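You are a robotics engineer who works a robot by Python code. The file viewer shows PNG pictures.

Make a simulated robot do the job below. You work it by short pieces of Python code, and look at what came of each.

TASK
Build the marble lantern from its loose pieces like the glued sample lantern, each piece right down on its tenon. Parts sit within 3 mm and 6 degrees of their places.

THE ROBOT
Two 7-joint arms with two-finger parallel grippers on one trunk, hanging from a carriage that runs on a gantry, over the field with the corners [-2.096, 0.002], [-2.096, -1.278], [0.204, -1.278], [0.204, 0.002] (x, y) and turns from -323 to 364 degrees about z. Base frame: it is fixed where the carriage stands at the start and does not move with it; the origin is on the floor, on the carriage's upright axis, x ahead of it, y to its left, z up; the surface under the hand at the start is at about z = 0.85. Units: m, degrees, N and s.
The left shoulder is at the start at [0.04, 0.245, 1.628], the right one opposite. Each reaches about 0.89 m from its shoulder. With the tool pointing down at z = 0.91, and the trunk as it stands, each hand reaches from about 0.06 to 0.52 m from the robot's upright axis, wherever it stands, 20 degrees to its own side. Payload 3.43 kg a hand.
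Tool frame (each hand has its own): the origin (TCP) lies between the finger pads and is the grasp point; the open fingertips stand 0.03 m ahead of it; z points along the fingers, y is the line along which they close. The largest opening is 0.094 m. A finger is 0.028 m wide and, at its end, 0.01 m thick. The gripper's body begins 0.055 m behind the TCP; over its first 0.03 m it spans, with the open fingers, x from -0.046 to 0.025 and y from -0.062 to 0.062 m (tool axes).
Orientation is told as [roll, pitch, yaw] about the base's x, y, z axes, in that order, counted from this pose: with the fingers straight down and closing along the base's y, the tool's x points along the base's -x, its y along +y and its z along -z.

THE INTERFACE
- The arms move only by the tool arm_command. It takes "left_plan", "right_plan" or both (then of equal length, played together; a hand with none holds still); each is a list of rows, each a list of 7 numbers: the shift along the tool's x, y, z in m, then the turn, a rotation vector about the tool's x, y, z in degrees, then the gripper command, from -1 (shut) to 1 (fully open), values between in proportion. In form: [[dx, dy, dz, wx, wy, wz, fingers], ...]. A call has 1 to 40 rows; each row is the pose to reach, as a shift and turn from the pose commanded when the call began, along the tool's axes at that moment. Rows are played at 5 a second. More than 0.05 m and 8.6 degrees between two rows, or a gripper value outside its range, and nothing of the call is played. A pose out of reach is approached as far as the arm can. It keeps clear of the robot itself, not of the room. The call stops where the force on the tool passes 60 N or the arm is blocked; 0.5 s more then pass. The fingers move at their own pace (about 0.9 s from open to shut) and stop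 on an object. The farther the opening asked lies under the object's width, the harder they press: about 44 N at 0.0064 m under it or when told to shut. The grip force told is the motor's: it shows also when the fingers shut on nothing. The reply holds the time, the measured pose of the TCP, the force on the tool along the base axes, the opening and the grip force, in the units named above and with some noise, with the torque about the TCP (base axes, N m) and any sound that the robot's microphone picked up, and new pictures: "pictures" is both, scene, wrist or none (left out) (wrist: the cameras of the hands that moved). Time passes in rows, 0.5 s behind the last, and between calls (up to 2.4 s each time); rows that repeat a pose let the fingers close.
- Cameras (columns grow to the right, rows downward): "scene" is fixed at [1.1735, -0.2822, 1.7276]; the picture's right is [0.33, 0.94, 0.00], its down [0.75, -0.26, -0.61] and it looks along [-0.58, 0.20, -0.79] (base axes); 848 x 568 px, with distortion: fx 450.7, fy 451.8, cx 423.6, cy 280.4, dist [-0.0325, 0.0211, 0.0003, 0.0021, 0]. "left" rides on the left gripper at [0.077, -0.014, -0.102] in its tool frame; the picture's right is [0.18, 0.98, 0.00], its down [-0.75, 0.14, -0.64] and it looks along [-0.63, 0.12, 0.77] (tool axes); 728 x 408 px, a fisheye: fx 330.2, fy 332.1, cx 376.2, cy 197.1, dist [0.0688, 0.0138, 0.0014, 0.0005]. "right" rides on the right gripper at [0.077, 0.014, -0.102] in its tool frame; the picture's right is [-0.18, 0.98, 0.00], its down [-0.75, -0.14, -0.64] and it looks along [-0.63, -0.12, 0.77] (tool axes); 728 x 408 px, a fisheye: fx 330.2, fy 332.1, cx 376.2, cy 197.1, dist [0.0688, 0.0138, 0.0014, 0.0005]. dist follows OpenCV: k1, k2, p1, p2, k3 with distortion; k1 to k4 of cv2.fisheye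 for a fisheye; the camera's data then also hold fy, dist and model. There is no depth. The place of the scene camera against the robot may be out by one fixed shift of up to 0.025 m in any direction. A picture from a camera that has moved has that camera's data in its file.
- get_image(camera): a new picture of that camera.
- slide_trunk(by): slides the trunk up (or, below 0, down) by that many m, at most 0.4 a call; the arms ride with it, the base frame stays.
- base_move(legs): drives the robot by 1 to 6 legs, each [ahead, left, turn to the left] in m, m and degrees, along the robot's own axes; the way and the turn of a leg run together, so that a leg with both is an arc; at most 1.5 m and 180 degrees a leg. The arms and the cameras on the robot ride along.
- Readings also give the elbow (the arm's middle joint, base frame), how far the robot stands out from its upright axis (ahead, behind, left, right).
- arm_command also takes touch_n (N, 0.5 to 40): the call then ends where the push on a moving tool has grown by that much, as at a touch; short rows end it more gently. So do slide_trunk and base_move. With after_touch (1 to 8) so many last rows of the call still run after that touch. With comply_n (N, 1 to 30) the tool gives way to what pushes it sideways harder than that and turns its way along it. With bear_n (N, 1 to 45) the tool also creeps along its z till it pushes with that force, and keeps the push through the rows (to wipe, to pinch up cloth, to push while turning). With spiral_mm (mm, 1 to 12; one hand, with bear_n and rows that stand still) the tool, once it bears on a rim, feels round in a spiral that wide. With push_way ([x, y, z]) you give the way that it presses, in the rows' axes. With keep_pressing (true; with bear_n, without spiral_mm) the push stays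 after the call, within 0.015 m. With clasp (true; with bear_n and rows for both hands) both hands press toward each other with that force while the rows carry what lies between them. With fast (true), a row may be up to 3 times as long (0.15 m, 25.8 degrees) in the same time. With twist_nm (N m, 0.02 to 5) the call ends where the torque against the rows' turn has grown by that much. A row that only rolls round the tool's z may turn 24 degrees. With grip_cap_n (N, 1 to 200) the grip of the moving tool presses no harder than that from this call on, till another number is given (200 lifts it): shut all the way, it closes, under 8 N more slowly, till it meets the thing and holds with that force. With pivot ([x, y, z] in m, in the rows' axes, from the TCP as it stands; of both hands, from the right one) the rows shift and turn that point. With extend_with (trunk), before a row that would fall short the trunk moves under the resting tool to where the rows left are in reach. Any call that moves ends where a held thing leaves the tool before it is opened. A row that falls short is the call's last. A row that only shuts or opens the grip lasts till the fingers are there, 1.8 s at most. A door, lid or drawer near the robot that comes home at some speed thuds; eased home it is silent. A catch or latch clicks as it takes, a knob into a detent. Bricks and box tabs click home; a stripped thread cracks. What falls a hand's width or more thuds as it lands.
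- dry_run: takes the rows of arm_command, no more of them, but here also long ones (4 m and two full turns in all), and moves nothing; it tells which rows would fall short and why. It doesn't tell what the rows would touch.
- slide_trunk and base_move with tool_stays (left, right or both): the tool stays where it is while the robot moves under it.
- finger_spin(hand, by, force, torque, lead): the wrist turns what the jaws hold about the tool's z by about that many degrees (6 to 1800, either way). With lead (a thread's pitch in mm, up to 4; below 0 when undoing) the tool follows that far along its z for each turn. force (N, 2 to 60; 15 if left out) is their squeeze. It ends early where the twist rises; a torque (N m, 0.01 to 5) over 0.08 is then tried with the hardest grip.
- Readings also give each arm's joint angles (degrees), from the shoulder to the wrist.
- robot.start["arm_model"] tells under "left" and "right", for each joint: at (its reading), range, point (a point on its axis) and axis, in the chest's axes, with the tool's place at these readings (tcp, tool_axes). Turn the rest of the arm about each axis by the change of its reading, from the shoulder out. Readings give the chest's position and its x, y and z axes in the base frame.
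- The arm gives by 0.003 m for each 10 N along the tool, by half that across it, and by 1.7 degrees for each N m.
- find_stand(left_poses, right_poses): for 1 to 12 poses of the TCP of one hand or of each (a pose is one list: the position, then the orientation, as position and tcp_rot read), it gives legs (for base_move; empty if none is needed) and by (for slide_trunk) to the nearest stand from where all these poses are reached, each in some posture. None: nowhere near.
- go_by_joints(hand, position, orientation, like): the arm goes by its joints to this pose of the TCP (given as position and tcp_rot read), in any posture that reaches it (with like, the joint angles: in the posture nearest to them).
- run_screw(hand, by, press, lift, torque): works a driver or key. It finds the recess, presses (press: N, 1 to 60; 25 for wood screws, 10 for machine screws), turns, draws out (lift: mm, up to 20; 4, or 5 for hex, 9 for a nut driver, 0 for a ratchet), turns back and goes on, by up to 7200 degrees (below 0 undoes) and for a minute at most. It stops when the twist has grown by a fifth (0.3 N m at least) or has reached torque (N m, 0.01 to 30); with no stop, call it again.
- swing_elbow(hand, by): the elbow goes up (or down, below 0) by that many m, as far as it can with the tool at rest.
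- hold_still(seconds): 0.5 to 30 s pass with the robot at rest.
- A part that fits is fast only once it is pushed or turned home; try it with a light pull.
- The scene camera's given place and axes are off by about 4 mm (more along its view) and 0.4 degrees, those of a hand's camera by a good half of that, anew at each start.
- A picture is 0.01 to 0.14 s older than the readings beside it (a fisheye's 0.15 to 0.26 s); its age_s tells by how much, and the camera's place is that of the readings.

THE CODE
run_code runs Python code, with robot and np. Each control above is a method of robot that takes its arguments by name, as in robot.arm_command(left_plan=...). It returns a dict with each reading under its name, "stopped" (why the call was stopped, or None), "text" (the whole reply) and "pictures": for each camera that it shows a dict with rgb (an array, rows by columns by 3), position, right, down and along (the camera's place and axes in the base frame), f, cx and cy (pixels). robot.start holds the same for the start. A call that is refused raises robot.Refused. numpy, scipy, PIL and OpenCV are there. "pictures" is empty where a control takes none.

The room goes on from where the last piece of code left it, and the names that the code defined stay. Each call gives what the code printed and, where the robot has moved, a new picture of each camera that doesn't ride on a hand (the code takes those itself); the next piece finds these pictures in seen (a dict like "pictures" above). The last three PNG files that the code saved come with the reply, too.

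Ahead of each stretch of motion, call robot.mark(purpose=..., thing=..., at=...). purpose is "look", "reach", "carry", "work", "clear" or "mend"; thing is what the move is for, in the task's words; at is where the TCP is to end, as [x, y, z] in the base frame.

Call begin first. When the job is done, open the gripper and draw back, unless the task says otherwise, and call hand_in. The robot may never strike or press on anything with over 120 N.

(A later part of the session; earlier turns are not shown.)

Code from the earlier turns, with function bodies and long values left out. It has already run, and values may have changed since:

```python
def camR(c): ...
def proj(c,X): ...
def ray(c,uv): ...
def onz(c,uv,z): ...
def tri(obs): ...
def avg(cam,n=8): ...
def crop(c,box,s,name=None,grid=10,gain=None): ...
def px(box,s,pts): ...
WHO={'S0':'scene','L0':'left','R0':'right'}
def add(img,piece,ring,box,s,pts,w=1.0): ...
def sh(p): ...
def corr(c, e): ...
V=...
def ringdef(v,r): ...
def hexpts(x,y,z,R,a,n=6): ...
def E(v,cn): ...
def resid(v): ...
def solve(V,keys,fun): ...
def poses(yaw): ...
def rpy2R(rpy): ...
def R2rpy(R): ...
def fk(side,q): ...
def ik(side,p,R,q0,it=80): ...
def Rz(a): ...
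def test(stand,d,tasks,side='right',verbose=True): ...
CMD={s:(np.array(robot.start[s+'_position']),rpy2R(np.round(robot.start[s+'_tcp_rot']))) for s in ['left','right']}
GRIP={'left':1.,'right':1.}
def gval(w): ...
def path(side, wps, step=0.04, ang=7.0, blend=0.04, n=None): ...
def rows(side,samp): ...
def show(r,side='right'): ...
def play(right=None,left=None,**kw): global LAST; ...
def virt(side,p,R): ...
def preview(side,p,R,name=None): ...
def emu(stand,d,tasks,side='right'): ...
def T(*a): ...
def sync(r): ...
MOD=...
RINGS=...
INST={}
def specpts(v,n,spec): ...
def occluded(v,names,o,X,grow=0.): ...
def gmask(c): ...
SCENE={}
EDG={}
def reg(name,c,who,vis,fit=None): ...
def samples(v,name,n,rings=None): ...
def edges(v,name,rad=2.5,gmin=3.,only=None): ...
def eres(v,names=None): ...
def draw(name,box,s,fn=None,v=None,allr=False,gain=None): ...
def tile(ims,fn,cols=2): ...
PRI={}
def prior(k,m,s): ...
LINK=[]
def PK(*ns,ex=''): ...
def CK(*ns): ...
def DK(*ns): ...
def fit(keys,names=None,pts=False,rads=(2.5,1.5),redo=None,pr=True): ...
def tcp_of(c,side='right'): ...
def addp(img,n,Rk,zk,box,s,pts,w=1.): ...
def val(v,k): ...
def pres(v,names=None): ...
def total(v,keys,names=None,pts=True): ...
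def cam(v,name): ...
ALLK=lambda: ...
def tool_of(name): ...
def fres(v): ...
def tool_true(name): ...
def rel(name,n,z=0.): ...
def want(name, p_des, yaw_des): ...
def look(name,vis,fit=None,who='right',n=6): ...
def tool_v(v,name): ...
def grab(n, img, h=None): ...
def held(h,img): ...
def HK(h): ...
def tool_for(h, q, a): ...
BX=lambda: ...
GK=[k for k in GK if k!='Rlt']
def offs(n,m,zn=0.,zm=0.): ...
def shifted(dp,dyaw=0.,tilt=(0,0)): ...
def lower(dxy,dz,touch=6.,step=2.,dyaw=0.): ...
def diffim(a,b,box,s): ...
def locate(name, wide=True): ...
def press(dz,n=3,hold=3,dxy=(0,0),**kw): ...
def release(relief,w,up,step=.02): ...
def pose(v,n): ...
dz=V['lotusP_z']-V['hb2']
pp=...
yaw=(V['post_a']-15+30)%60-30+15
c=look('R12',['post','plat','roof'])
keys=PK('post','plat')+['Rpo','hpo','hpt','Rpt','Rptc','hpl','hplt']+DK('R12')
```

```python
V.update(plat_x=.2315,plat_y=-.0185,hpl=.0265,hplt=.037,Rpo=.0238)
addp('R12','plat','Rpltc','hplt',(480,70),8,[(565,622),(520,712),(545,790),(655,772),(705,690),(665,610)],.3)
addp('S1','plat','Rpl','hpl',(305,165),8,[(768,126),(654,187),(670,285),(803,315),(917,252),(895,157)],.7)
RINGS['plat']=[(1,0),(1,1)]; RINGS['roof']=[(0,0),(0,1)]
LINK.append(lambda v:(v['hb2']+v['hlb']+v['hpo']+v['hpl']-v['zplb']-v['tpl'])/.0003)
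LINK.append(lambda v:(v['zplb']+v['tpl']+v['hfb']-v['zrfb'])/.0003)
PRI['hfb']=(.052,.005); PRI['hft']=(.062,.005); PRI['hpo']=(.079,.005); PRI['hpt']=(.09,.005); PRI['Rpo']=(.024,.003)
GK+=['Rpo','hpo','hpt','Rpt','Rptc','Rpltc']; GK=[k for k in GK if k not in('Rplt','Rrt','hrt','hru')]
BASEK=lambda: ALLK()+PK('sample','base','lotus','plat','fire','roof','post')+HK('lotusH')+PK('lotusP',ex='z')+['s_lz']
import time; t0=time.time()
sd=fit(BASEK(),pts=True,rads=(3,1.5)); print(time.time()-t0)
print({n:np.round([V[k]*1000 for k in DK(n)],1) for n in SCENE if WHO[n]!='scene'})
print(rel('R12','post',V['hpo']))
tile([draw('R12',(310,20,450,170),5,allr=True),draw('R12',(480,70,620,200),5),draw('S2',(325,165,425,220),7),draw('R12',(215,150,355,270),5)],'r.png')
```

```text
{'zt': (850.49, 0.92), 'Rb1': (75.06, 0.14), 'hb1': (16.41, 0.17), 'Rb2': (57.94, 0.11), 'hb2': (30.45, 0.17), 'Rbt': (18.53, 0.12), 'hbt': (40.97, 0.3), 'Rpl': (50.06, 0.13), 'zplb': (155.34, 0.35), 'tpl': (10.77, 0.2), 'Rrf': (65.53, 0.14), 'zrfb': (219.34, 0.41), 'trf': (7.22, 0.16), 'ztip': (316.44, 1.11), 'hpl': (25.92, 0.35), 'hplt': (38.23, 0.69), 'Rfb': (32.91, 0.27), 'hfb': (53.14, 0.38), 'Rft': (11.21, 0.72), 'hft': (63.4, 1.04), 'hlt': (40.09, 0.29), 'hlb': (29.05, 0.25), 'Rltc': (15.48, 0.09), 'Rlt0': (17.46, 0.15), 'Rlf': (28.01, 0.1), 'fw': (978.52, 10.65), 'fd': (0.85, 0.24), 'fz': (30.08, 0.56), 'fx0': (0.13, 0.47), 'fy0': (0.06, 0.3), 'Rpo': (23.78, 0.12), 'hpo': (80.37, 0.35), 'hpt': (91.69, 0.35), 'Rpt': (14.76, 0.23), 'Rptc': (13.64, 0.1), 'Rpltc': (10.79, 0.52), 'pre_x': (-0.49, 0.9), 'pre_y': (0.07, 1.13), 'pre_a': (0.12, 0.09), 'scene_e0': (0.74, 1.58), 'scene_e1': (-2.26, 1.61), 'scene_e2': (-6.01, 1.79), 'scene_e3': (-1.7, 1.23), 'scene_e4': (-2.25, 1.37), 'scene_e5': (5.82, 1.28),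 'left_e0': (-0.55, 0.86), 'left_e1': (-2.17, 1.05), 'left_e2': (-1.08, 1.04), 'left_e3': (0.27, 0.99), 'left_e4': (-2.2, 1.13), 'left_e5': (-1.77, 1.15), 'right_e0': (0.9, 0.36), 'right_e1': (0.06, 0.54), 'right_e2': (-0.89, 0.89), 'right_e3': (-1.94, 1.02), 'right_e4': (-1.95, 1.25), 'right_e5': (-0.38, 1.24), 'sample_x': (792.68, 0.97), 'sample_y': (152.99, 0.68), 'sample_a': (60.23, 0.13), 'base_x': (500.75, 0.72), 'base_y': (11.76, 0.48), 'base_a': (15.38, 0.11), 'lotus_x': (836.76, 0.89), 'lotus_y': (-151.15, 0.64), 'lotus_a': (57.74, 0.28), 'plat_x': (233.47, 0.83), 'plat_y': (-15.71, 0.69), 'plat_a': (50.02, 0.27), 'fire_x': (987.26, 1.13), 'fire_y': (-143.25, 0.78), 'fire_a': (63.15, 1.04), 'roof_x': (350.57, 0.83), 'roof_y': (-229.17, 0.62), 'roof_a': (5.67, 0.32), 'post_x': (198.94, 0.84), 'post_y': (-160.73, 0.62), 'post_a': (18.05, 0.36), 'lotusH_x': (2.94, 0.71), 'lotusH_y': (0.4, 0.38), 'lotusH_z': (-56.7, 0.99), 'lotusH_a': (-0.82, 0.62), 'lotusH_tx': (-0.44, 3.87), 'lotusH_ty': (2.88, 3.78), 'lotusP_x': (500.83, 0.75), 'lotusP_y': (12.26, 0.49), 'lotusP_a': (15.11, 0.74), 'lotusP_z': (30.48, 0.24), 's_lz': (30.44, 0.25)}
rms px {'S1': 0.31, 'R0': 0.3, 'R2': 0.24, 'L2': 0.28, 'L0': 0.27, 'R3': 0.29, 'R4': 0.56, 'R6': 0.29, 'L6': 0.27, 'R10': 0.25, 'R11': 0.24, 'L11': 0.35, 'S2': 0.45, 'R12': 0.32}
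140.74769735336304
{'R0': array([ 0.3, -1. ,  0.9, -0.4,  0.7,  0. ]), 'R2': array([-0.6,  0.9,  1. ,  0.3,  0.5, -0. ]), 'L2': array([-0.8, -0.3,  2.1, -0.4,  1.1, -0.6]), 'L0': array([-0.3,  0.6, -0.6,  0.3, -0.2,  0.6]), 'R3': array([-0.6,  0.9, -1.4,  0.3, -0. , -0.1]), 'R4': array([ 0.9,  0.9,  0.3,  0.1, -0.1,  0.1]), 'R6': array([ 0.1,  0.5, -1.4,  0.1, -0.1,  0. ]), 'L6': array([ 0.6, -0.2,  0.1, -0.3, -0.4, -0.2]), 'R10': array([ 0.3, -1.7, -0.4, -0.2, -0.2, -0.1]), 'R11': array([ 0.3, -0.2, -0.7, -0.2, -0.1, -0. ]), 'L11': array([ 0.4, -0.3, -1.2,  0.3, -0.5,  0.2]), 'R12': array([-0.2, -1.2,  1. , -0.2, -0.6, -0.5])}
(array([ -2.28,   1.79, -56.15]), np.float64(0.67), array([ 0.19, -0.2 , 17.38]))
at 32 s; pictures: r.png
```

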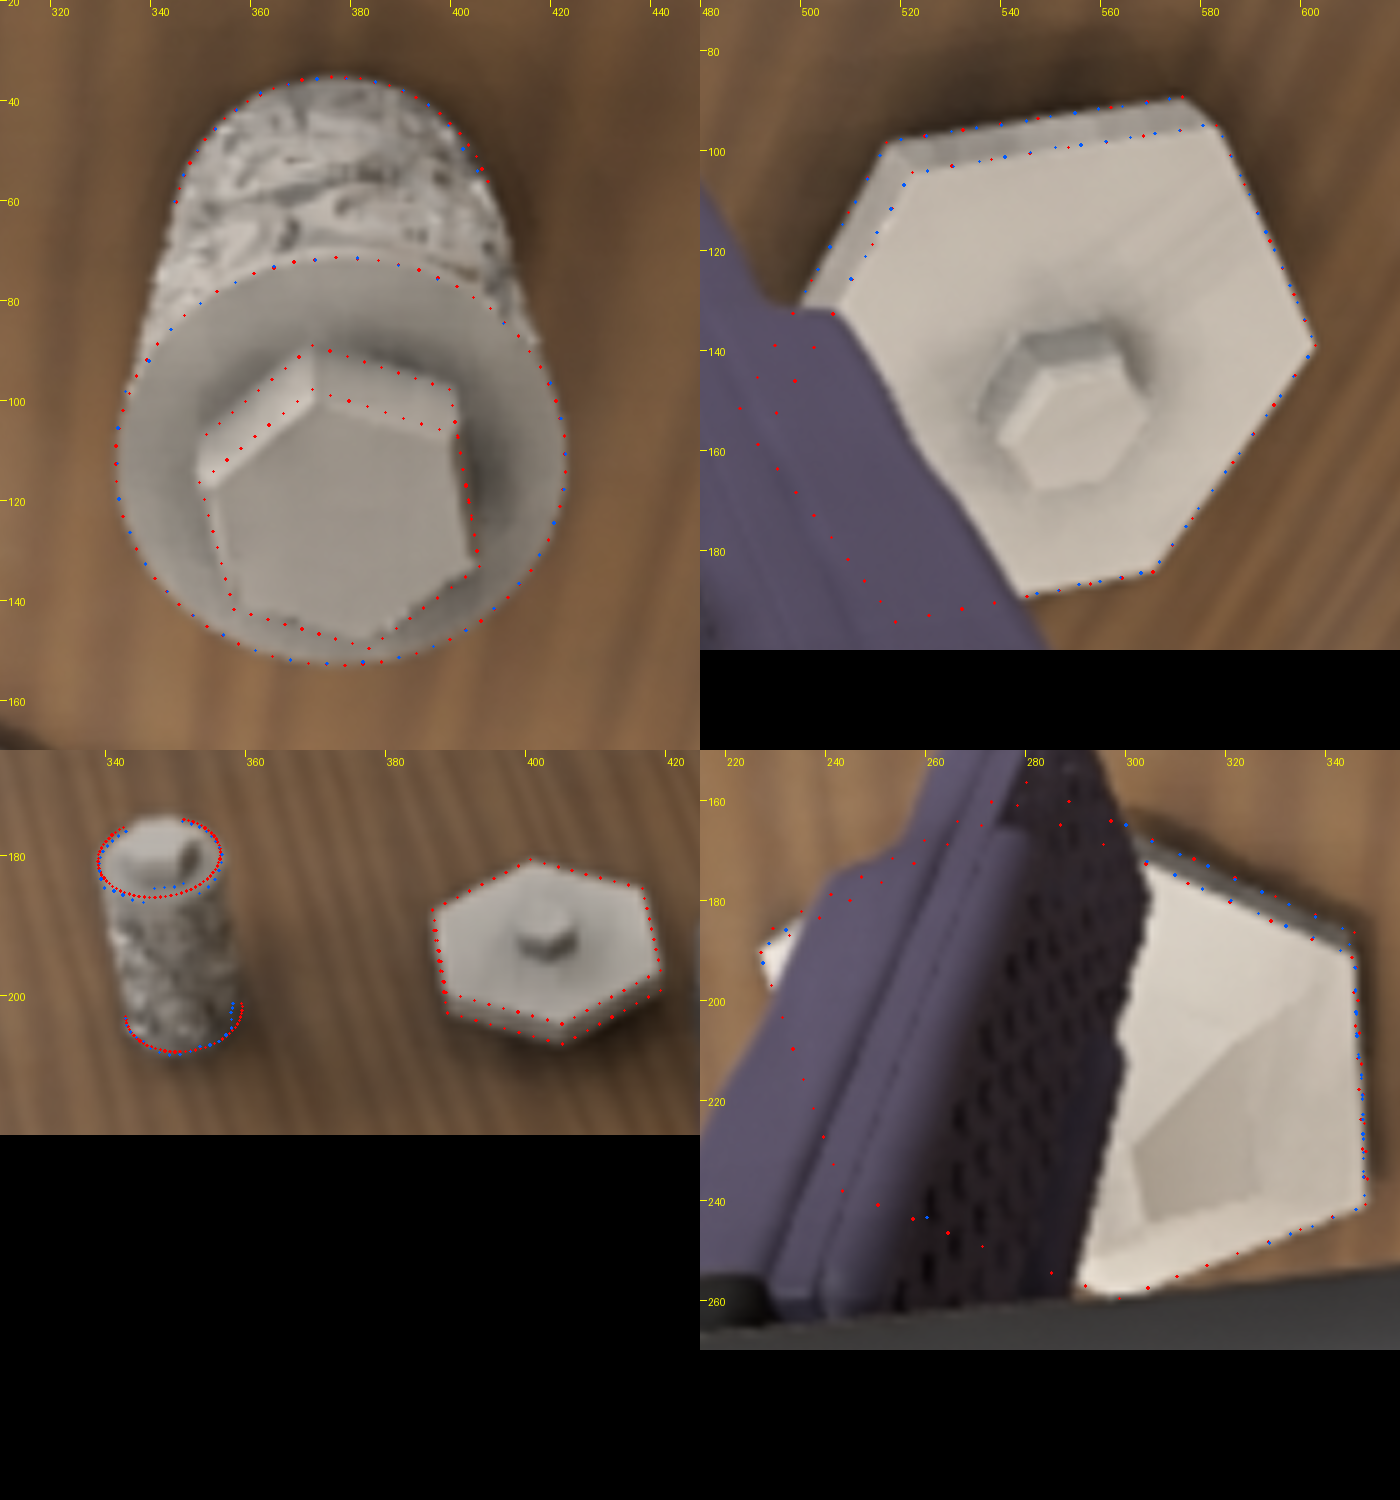

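```python
p,R=want('R12',(V['post_x'],V['post_y'],V['zt']+V['hpo']-.002),17.4)
pp=path('right',[(p,R,gval(.064))],step=.02)
t=robot.dry_run(right_plan=rows('right',pp))['text']; print(t); assert 'every' in t
r=play(right=pp)
c=look('R13',['post','plat','roof']); print(tcp_of(c),CMD['right'][0]); locate('R13')
print(rel('R13','post',V['hpo']))
draw('R13',(200,0,680,280),3.5,'r.png',allr=True)
```

```text
every row is in reach
stopped: None | t 33.2 | pos [0.1984, -0.1622, 0.9288] rot [-0.3, 0.1, 17.3] F [0.0, -0.4, -0.4] M [0.01, 0.0, 0.01] open 0.0646 grip 0.0 q [-19.5, -8.7, -36.1, 74.5, 36.1, -58.2, 75.0] chest [0.1976, -0.3546, 1.6282]
["right joints allow a turn about the tool's z of: [0.0, -360.0]"]
(array([ 0.1991, -0.1614,  0.9296]), array([-0.16,  0.08, 17.3 ])) [ 0.19667544 -0.15999783  0.92884558]
R13 score 95.1 d [ 0.92  0.98  1.4  -1.61 -0.69 -0.58]
(array([-1.55, -0.54,  1.81]), np.float64(0.74), array([-0.09,  0.16, 17.3 ]))
at 33 s; pictures: scene, r.png
```

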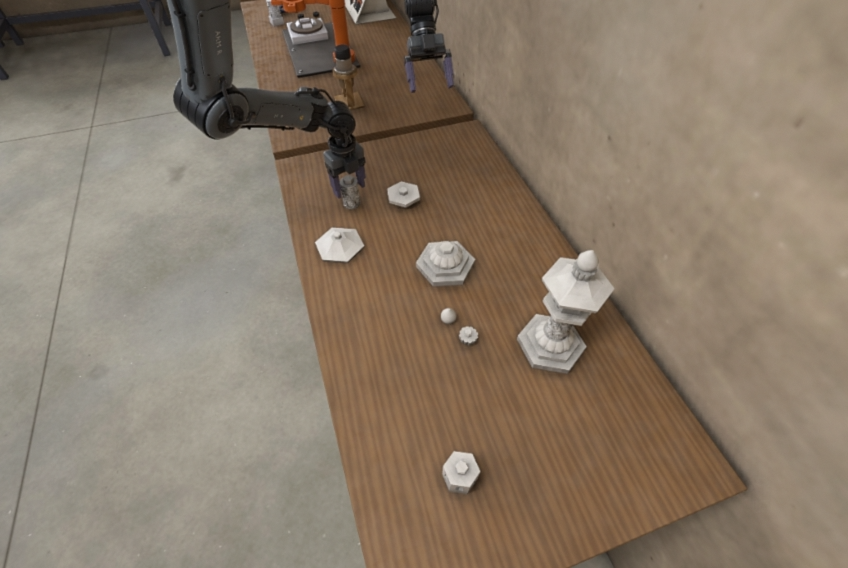

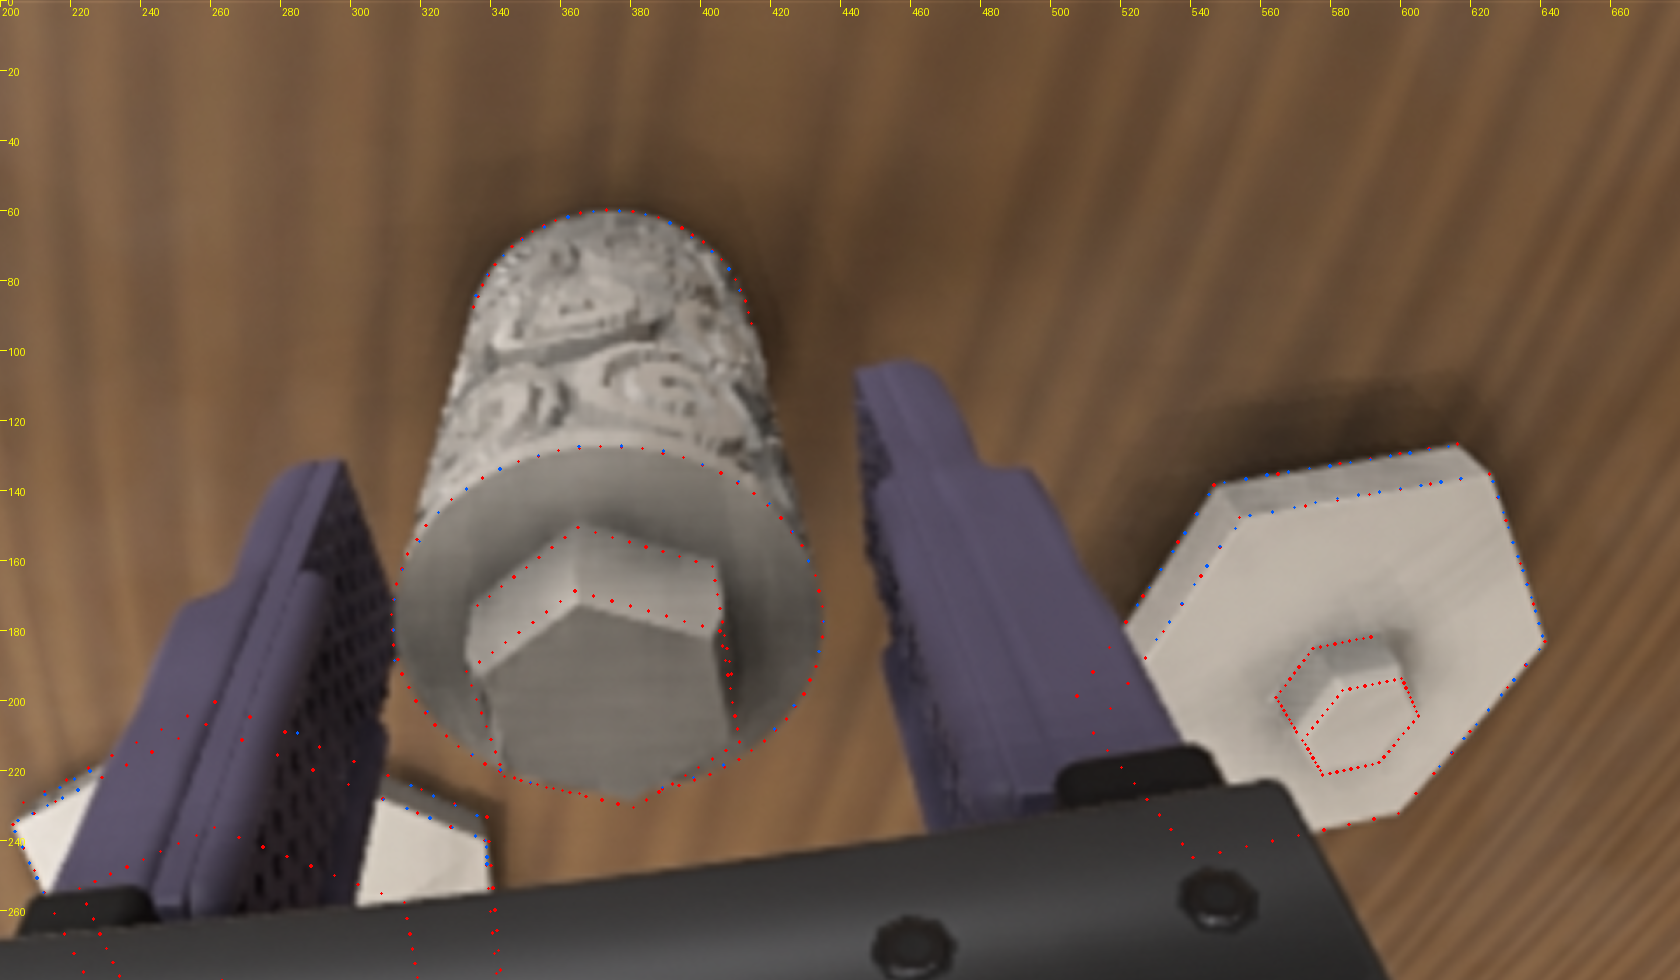

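```python
r=play(right=[(*CMD['right'],-1.)])
grab('post','R13')
c=look('R14',[held('postH','R14'),'plat','roof']); print(tcp_of(c),CMD['right'][0]); locate('R14',False)
sd=fit(HK('postH')+DK('R14'),names=['R14'],rads=(3,1.5))
draw('R14',(290,40,460,250),6,'r.png',allr=True)
```

```text
stopped: None | t 34.4 | pos [0.1985, -0.1618, 0.9289] rot [-0.2, 0.1, 17.2] F [-0.8, 0.2, -0.4] M [-0.06, 0.02, -0.02] open 0.0458 grip 44.1 q [-19.5, -8.8, -36.0, 74.5, 36.1, -58.3, 74.9] chest [0.1976, -0.3545, 1.6282]
["right joints allow a turn about the tool's z of: [0.0, -360.0]"]
postH [-1.420e+00  7.000e-02 -7.857e+01] 0.74 [ 0.09 -0.16  0.  ]
(array([ 0.1992, -0.161 ,  0.9296]), array([-0.19,  0.09, 17.3 ])) [ 0.19667544 -0.15999783  0.92884558]
R14 score 85.5 d [ 0.18 -0.23  1.37 -0.49 -0.24 -1.39]
{'postH_x': (-0.66, 0.16), 'postH_y': (0.45, 0.15), 'postH_z': (-78.51, 0.27), 'postH_a': (2.15, 0.0), 'postH_tx': (1.71, 2.5), 'postH_ty': (-4.24, 1.87)}
rms px {'R14': 0.37}
at 34 s; pictures: scene, r.png
```

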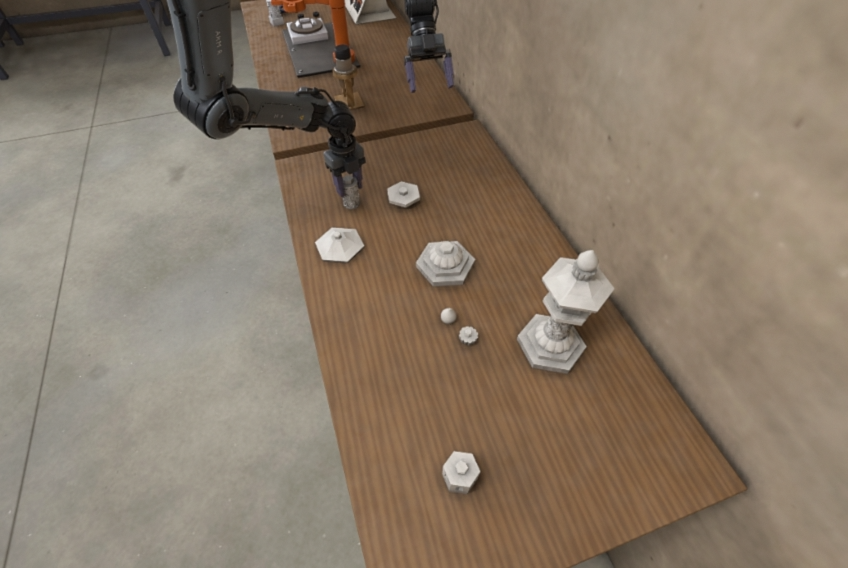

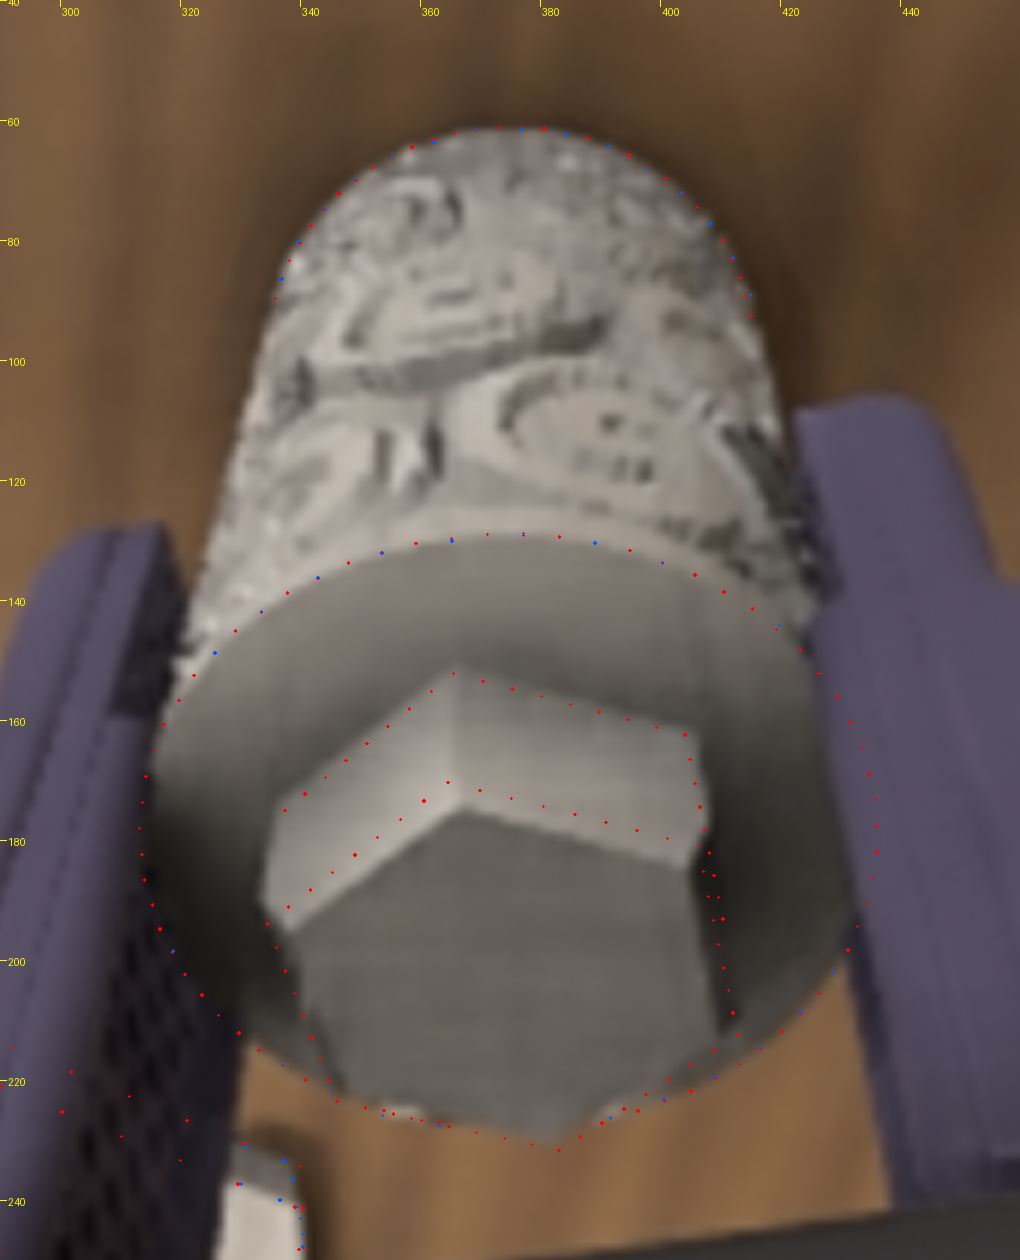

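```python
addp('R14','postH@R14','Rptc','hpt',(290,40),6,[(460,808),(291,932),(345,1090),(553,1136),(722,1035),(690,870)])
V['postH_a']=.7
sd=fit(HK('postH')+DK('R14')+['Rptc','hpt'],names=['R14'],rads=(1.5,)); print(np.round(pres(V,['R14'])*.4,1))
tgt=np.array([V['lotusP_x'],V['lotusP_y'],V['zt']+V['hb2']+V['hlt']+.005])
p,R=tool_for('postH',tgt,15.3); print(p,R2rpy(R))
robot.mark(purpose='carry',thing='carved post onto the lotus',at=[float(x) for x in p-(0,0,.016)])
p0=CMD['right'][0]
bias=np.array([0.,0.,0.])
pp=path('right',[(p0+(0,0,.09),None,None),(p+(0,0,.035),R,None),(p,R,None)],step=.032,blend=.04)
t=robot.dry_run(right_plan=rows('right',pp))['text']; print(t); assert 'every' in t
r=play(right=pp)
c=look('R15',['base','lotusP',held('postH','R15')]); print(tcp_of(c),CMD['right'][0]); locate('R15')
print(offs('postH@R15','lotusP',0,V['hlt']))
cl=look('L15',['base','lotusP','postH@R15'],['base','lotusP'],who='left'); locate('L15',False)
draw('R15',(260,0,500,250),5,'r.png'); draw('L15',(275,35,380,175),8,'l.png')
```

```text
{'postH_x': (-0.68, 0.16), 'postH_y': (0.42, 0.15), 'postH_z': (-78.65, 0.29), 'postH_a': (0.88, 0.34), 'postH_tx': (0.21, 1.78), 'postH_ty': (-2.85, 1.88), 'Rptc': (13.46, 0.09), 'hpt': (92.09, 0.2)}
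rms px {'R14': 0.37}
[ 0.2 -0.6  0.2 -0.4  0.8  0.5 -0.1  0.9 -0.6  0.4 -0.6 -0.7]
[0.50180491 0.01209191 1.00467879] [-1.18271409e-02  1.63175788e-01  1.44218029e+01]
every row is in reach
stopped: None | t 38.8 | pos [0.505, 0.01, 1.0078] rot [0.1, 0.2, 14.5] F [0.3, 0.6, -3.8] M [0.04, 0.01, 0.0] open 0.0458 grip 43.9 q [-6.8, -6.3, 11.9, 88.2, 25.3, -79.2, 39.1] chest [0.1976, -0.3546, 1.6283]
["right joints allow a turn about the tool's z of: [50.0, -350.0]"]
(array([0.5061, 0.0118, 1.0079]), array([-0.02,  0.16, 14.68])) [0.50180491 0.01209191 1.00467879]
R15 score 99.0 d [ 0.25 -2.08 -0.61 -0.06 -0.17 -0.24]
(array([ 2.25, -0.19,  7.32]), np.float64(0.45), array([-0.  , -0.01]))
L15 score 125.7 d [ 0.3  -0.45 -0.29 -0.18 -0.05  0.07]
at 39 s; pictures: scene, r.png, l.png
```

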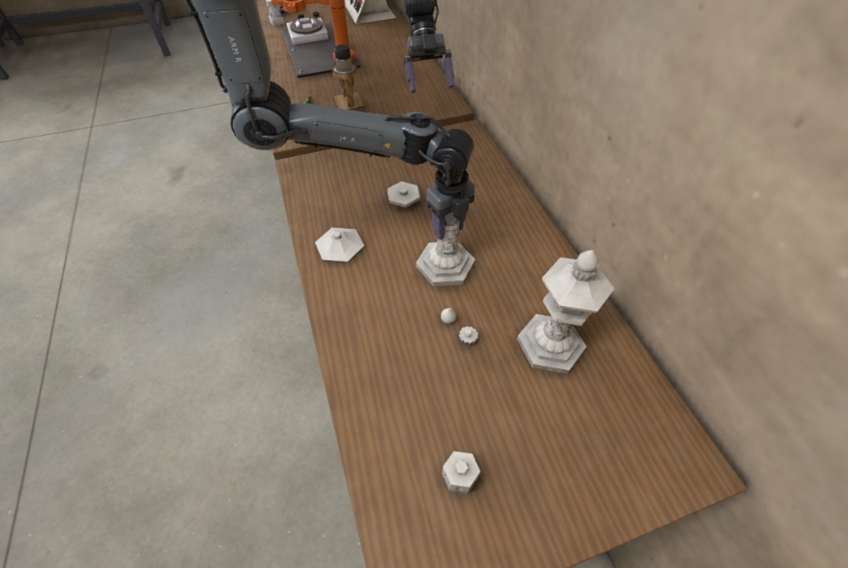

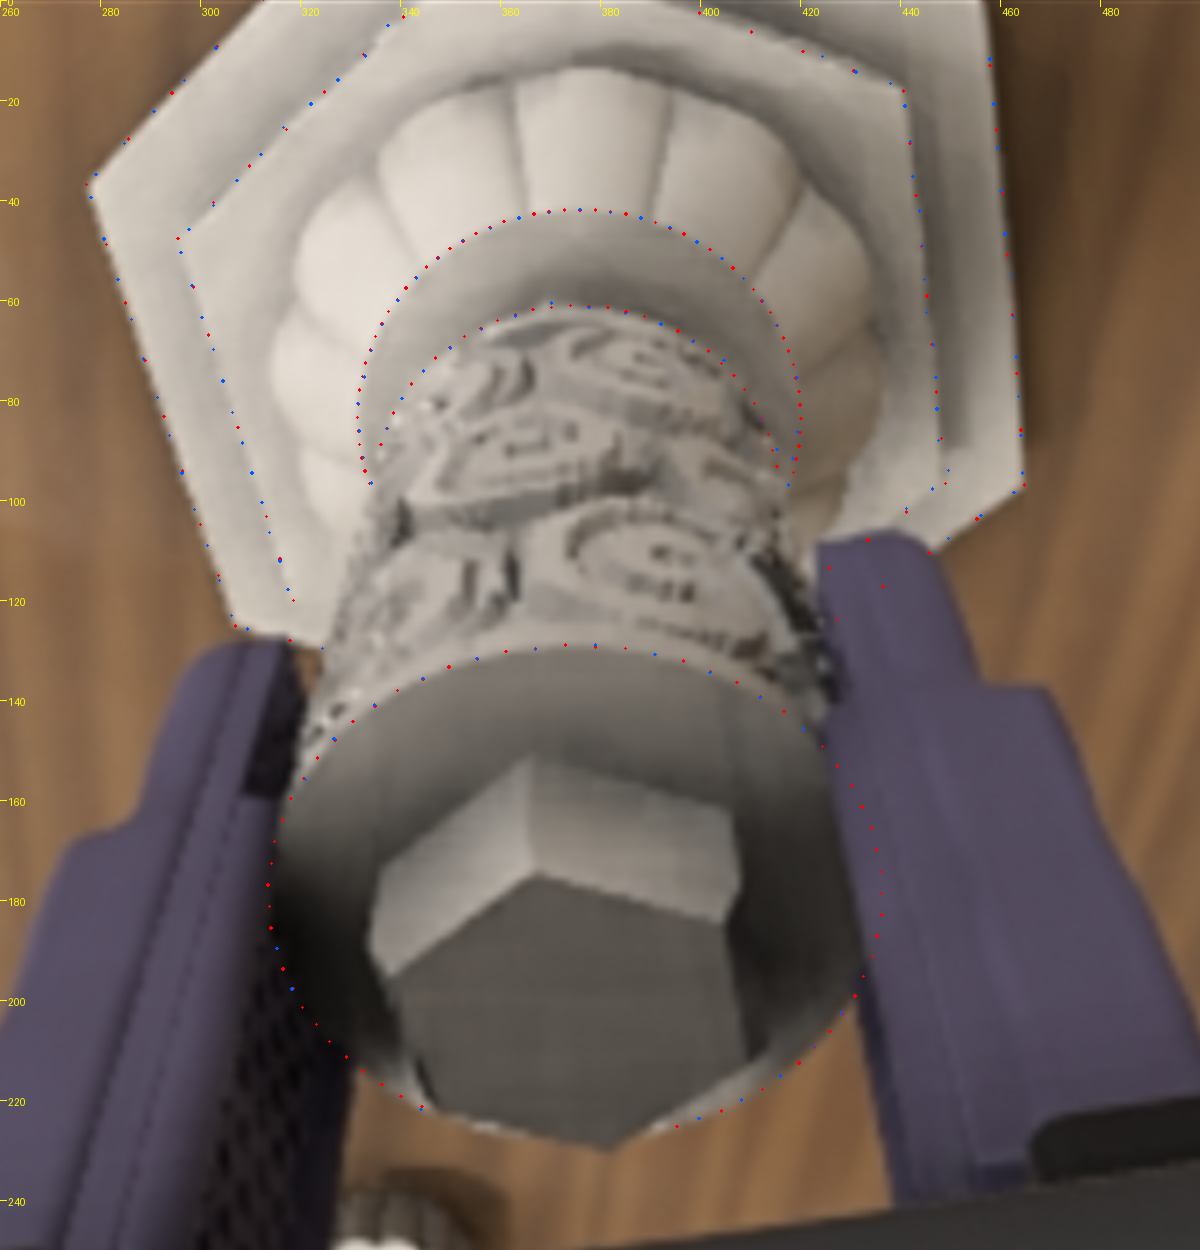

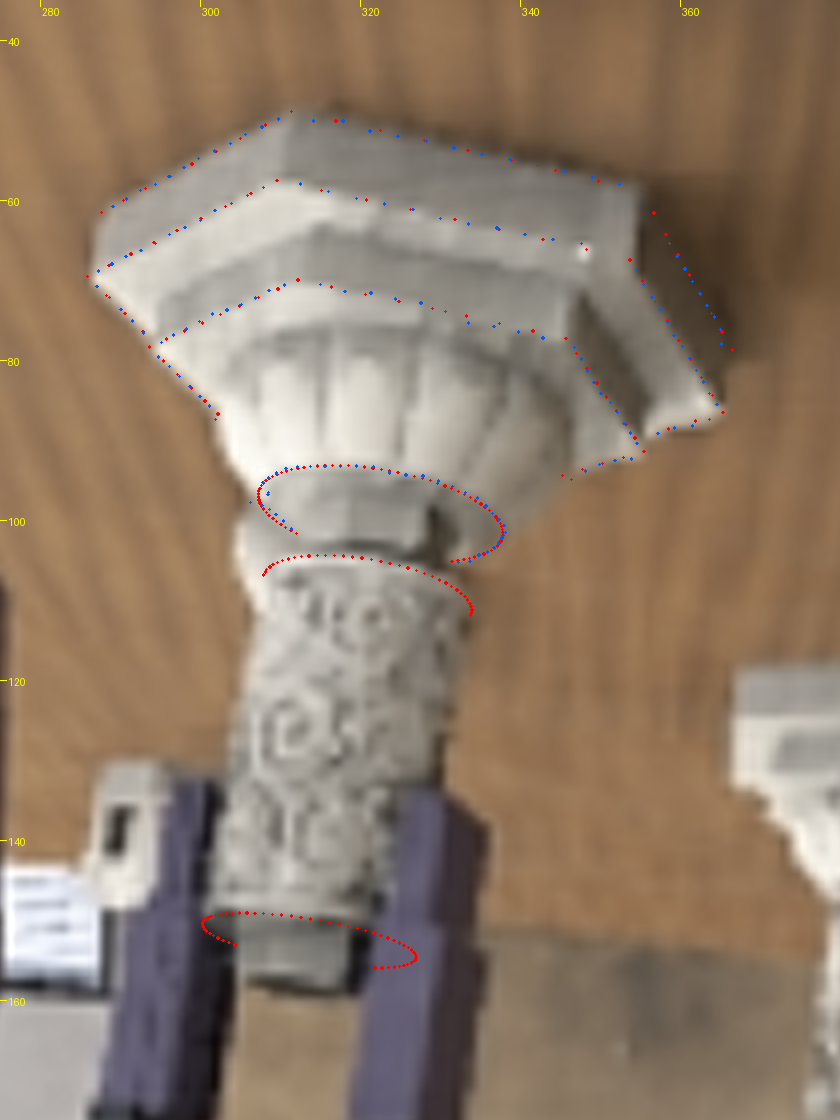

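```python
def seat(off,dyaw,gap,depth,over=2.5,touch=15.,step=2.2):
    # off: measured sideways error (mm); gap: height over the tenon's top; depth: the tenon's height
    p0,R0_=CMD['right']; R=Rz(-dyaw)@R0_; g=GRIP['right']; xy=-np.array(off[:2]); tot=gap+depth+over
    z1=max(0.,gap-3.); zs=[z1]+list(np.linspace(z1,tot,int(np.ceil((tot-z1)/step))+1)[1:])+[tot]*3
    sm=[(p0+np.array([xy[0]*.7,xy[1]*.7,-z1*.5])/1000,R,g)]+[(p0+np.array([xy[0],xy[1],-z])/1000,R,g) for z in zs]
    return play(right=sm,touch_n=touch)
o,da,_=offs('postH@R15','lotusP',0,V['hlt'])
r=seat(o,da,o[2],(V['hlt']-V['hlb'])*1000)
c=look('R16',['base','lotusP',held('postH','R16')]); print(tcp_of(c),CMD['right'][0]); locate('R16')
print(offs('postH@R16','lotusP',0,V['hlb']))
cl=look('L16',['base','lotusP','postH@R16'],['base','lotusP'],who='left'); locate('L16',False)
draw('R16',(260,0,500,250),4,'r.png'); draw('L16',(275,35,380,175),8,'l.png')
```

```text
stopped: None | t 41.6 | pos [0.5018, 0.0127, 0.9889] rot [-0.4, 0.3, 14.1] F [-1.4, -3.9, 5.0] M [-0.19, -0.03, 0.03] open 0.0458 grip 43.8 q [-5.4, -7.2, 13.2, 84.1, 24.6, -76.3, 39.4] chest [0.1976, -0.3548, 1.6283]
["right joints allow a turn about the tool's z of: [30.0, -360.0]"]
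(array([0.502 , 0.0127, 0.9881]), array([-0.22,  0.29, 14.04])) [0.49955491 0.01228191 0.98382142]
R16 score 95.8 d [-0.    0.02 -1.03  0.15 -0.1   0.14]
(array([-0.52,  0.26,  0.21]), np.float64(-0.18), array([0.06, 0.23]))
L16 score 128.9 d [ 0.4  -0.52  0.29 -0.15 -0.11  0.09]
at 42 s; pictures: scene, r.png, l.png
```

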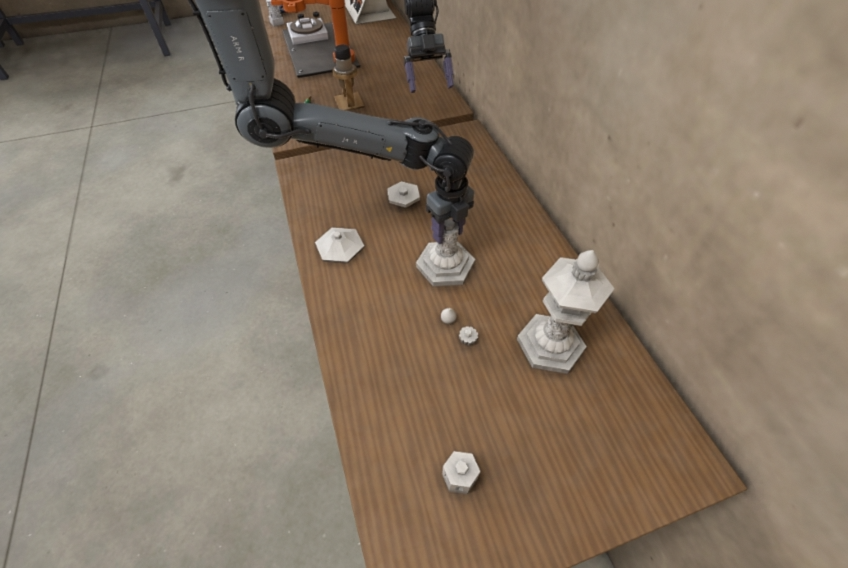

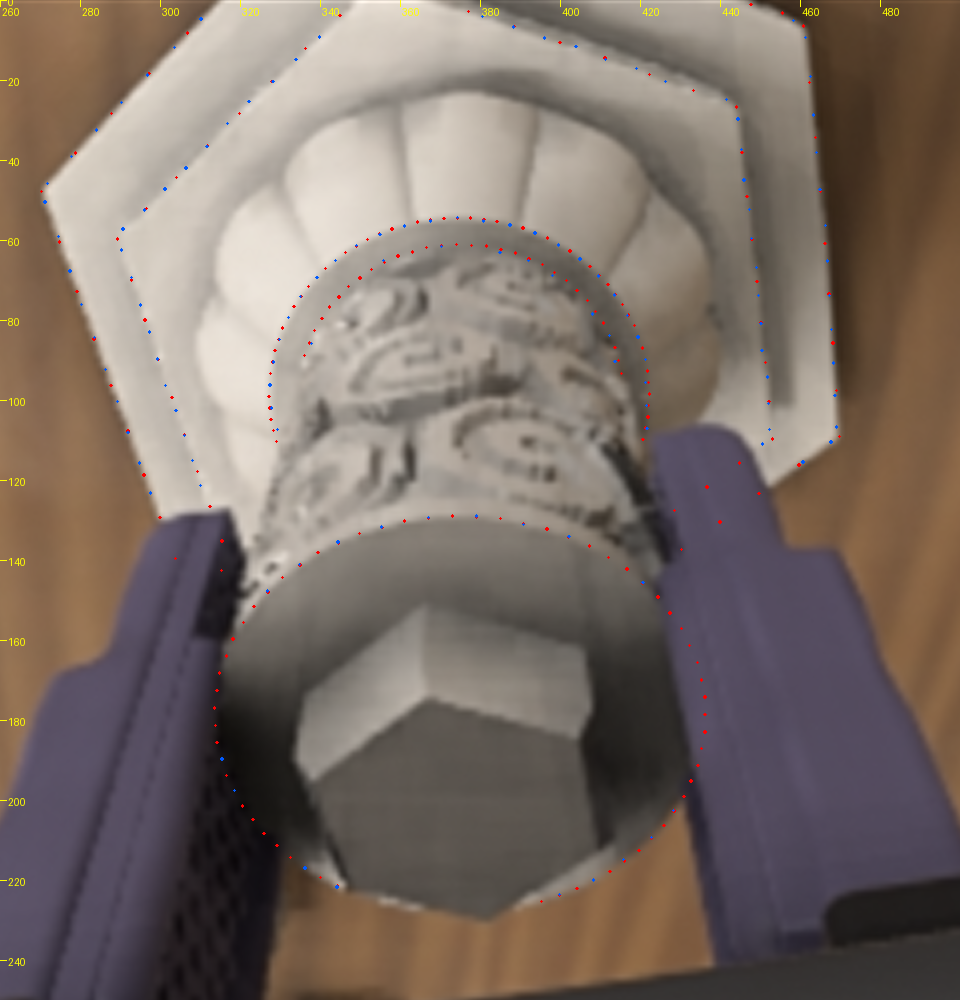

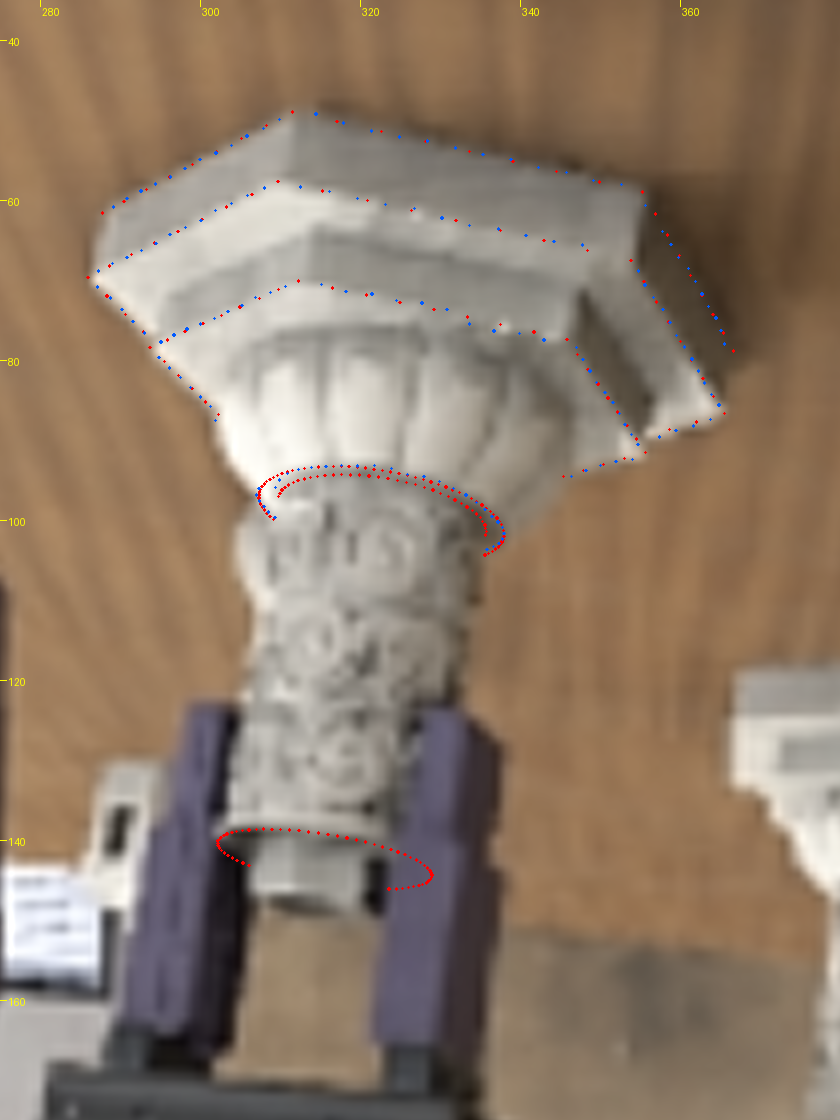

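```python
robot.mark(purpose='clear',thing='carved post',at=[float(x) for x in CMD['right'][0]+(0,0,.07)])
r=release(2.,.094,(0,0,.068),step=.025)
INST['postP']='post'; V.update(postP_x=V['lotusP_x'],postP_y=V['lotusP_y'],postP_a=15.,postP_z=V['hb2']+V['hlb'])
c=look('R17',['base','lotusP','postP']); print(tcp_of(c),CMD['right'][0]); locate('R17')
cl=look('L17',['base','lotusP','postP'],who='left'); locate('L17',False)
sd=fit(PK('postP',ex='z')[:2]+['postP_z']+DK('R17','L17'),names=['R17','L17'],rads=(2.5,1.5))
print(offs('postP','lotusP',0,V['hlb']))
draw('R17',(290,0,470,170),7,'r.png',allr=True); draw('L17',(275,35,380,175),8,'l.png')
for yaw in (50.,-10.):
    q=np.array([V['plat_x'],V['plat_y'],.935])
    pp=path('right',[(q+(.04,0,.09),yaw,1.),(q,yaw,1.),(q-(0,0,.047),yaw,1.)],blend=.05)
    print(yaw,robot.dry_run(right_plan=rows('right',pp))['text'])
```

```text
stopped: None | t 44.3 | pos [0.5023, 0.0117, 1.0561] rot [-0.1, 0.1, 14.1] F [0.1, 0.2, -0.7] M [0.0, -0.01, 0.0] open 0.0938 grip 0.0 q [-8.9, -2.0, 5.8, 97.1, 29.9, -87.9, 41.2] chest [0.1976, -0.3545, 1.6283]
["right joints allow a turn about the tool's z of: [190.0, -350.0]"]
(array([0.5019, 0.0126, 1.0549]), array([-0.19,  0.19, 14.17])) [0.49955491 0.01228191 1.05382142]
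R17 score 106.6 d [ 0.39 -0.04 -0.2   0.59 -3.81 -2.11]
L17 score 141.5 d [ 0.44  0.3  -0.89 -0.06 -0.12 -0.2 ]
{'postP_x': (500.9, 0.25), 'postP_y': (13.1, 0.16), 'postP_z': (59.35, 0.33)}
rms px {'R17': 0.29, 'L17': 0.32}
(array([ 0.07,  0.83, -0.18]), np.float64(-0.11), array([0., 0.]))
50.0 every row is in reach
-10.0 every row is in reach
at 44 s; pictures: scene, r.png, l.png
```

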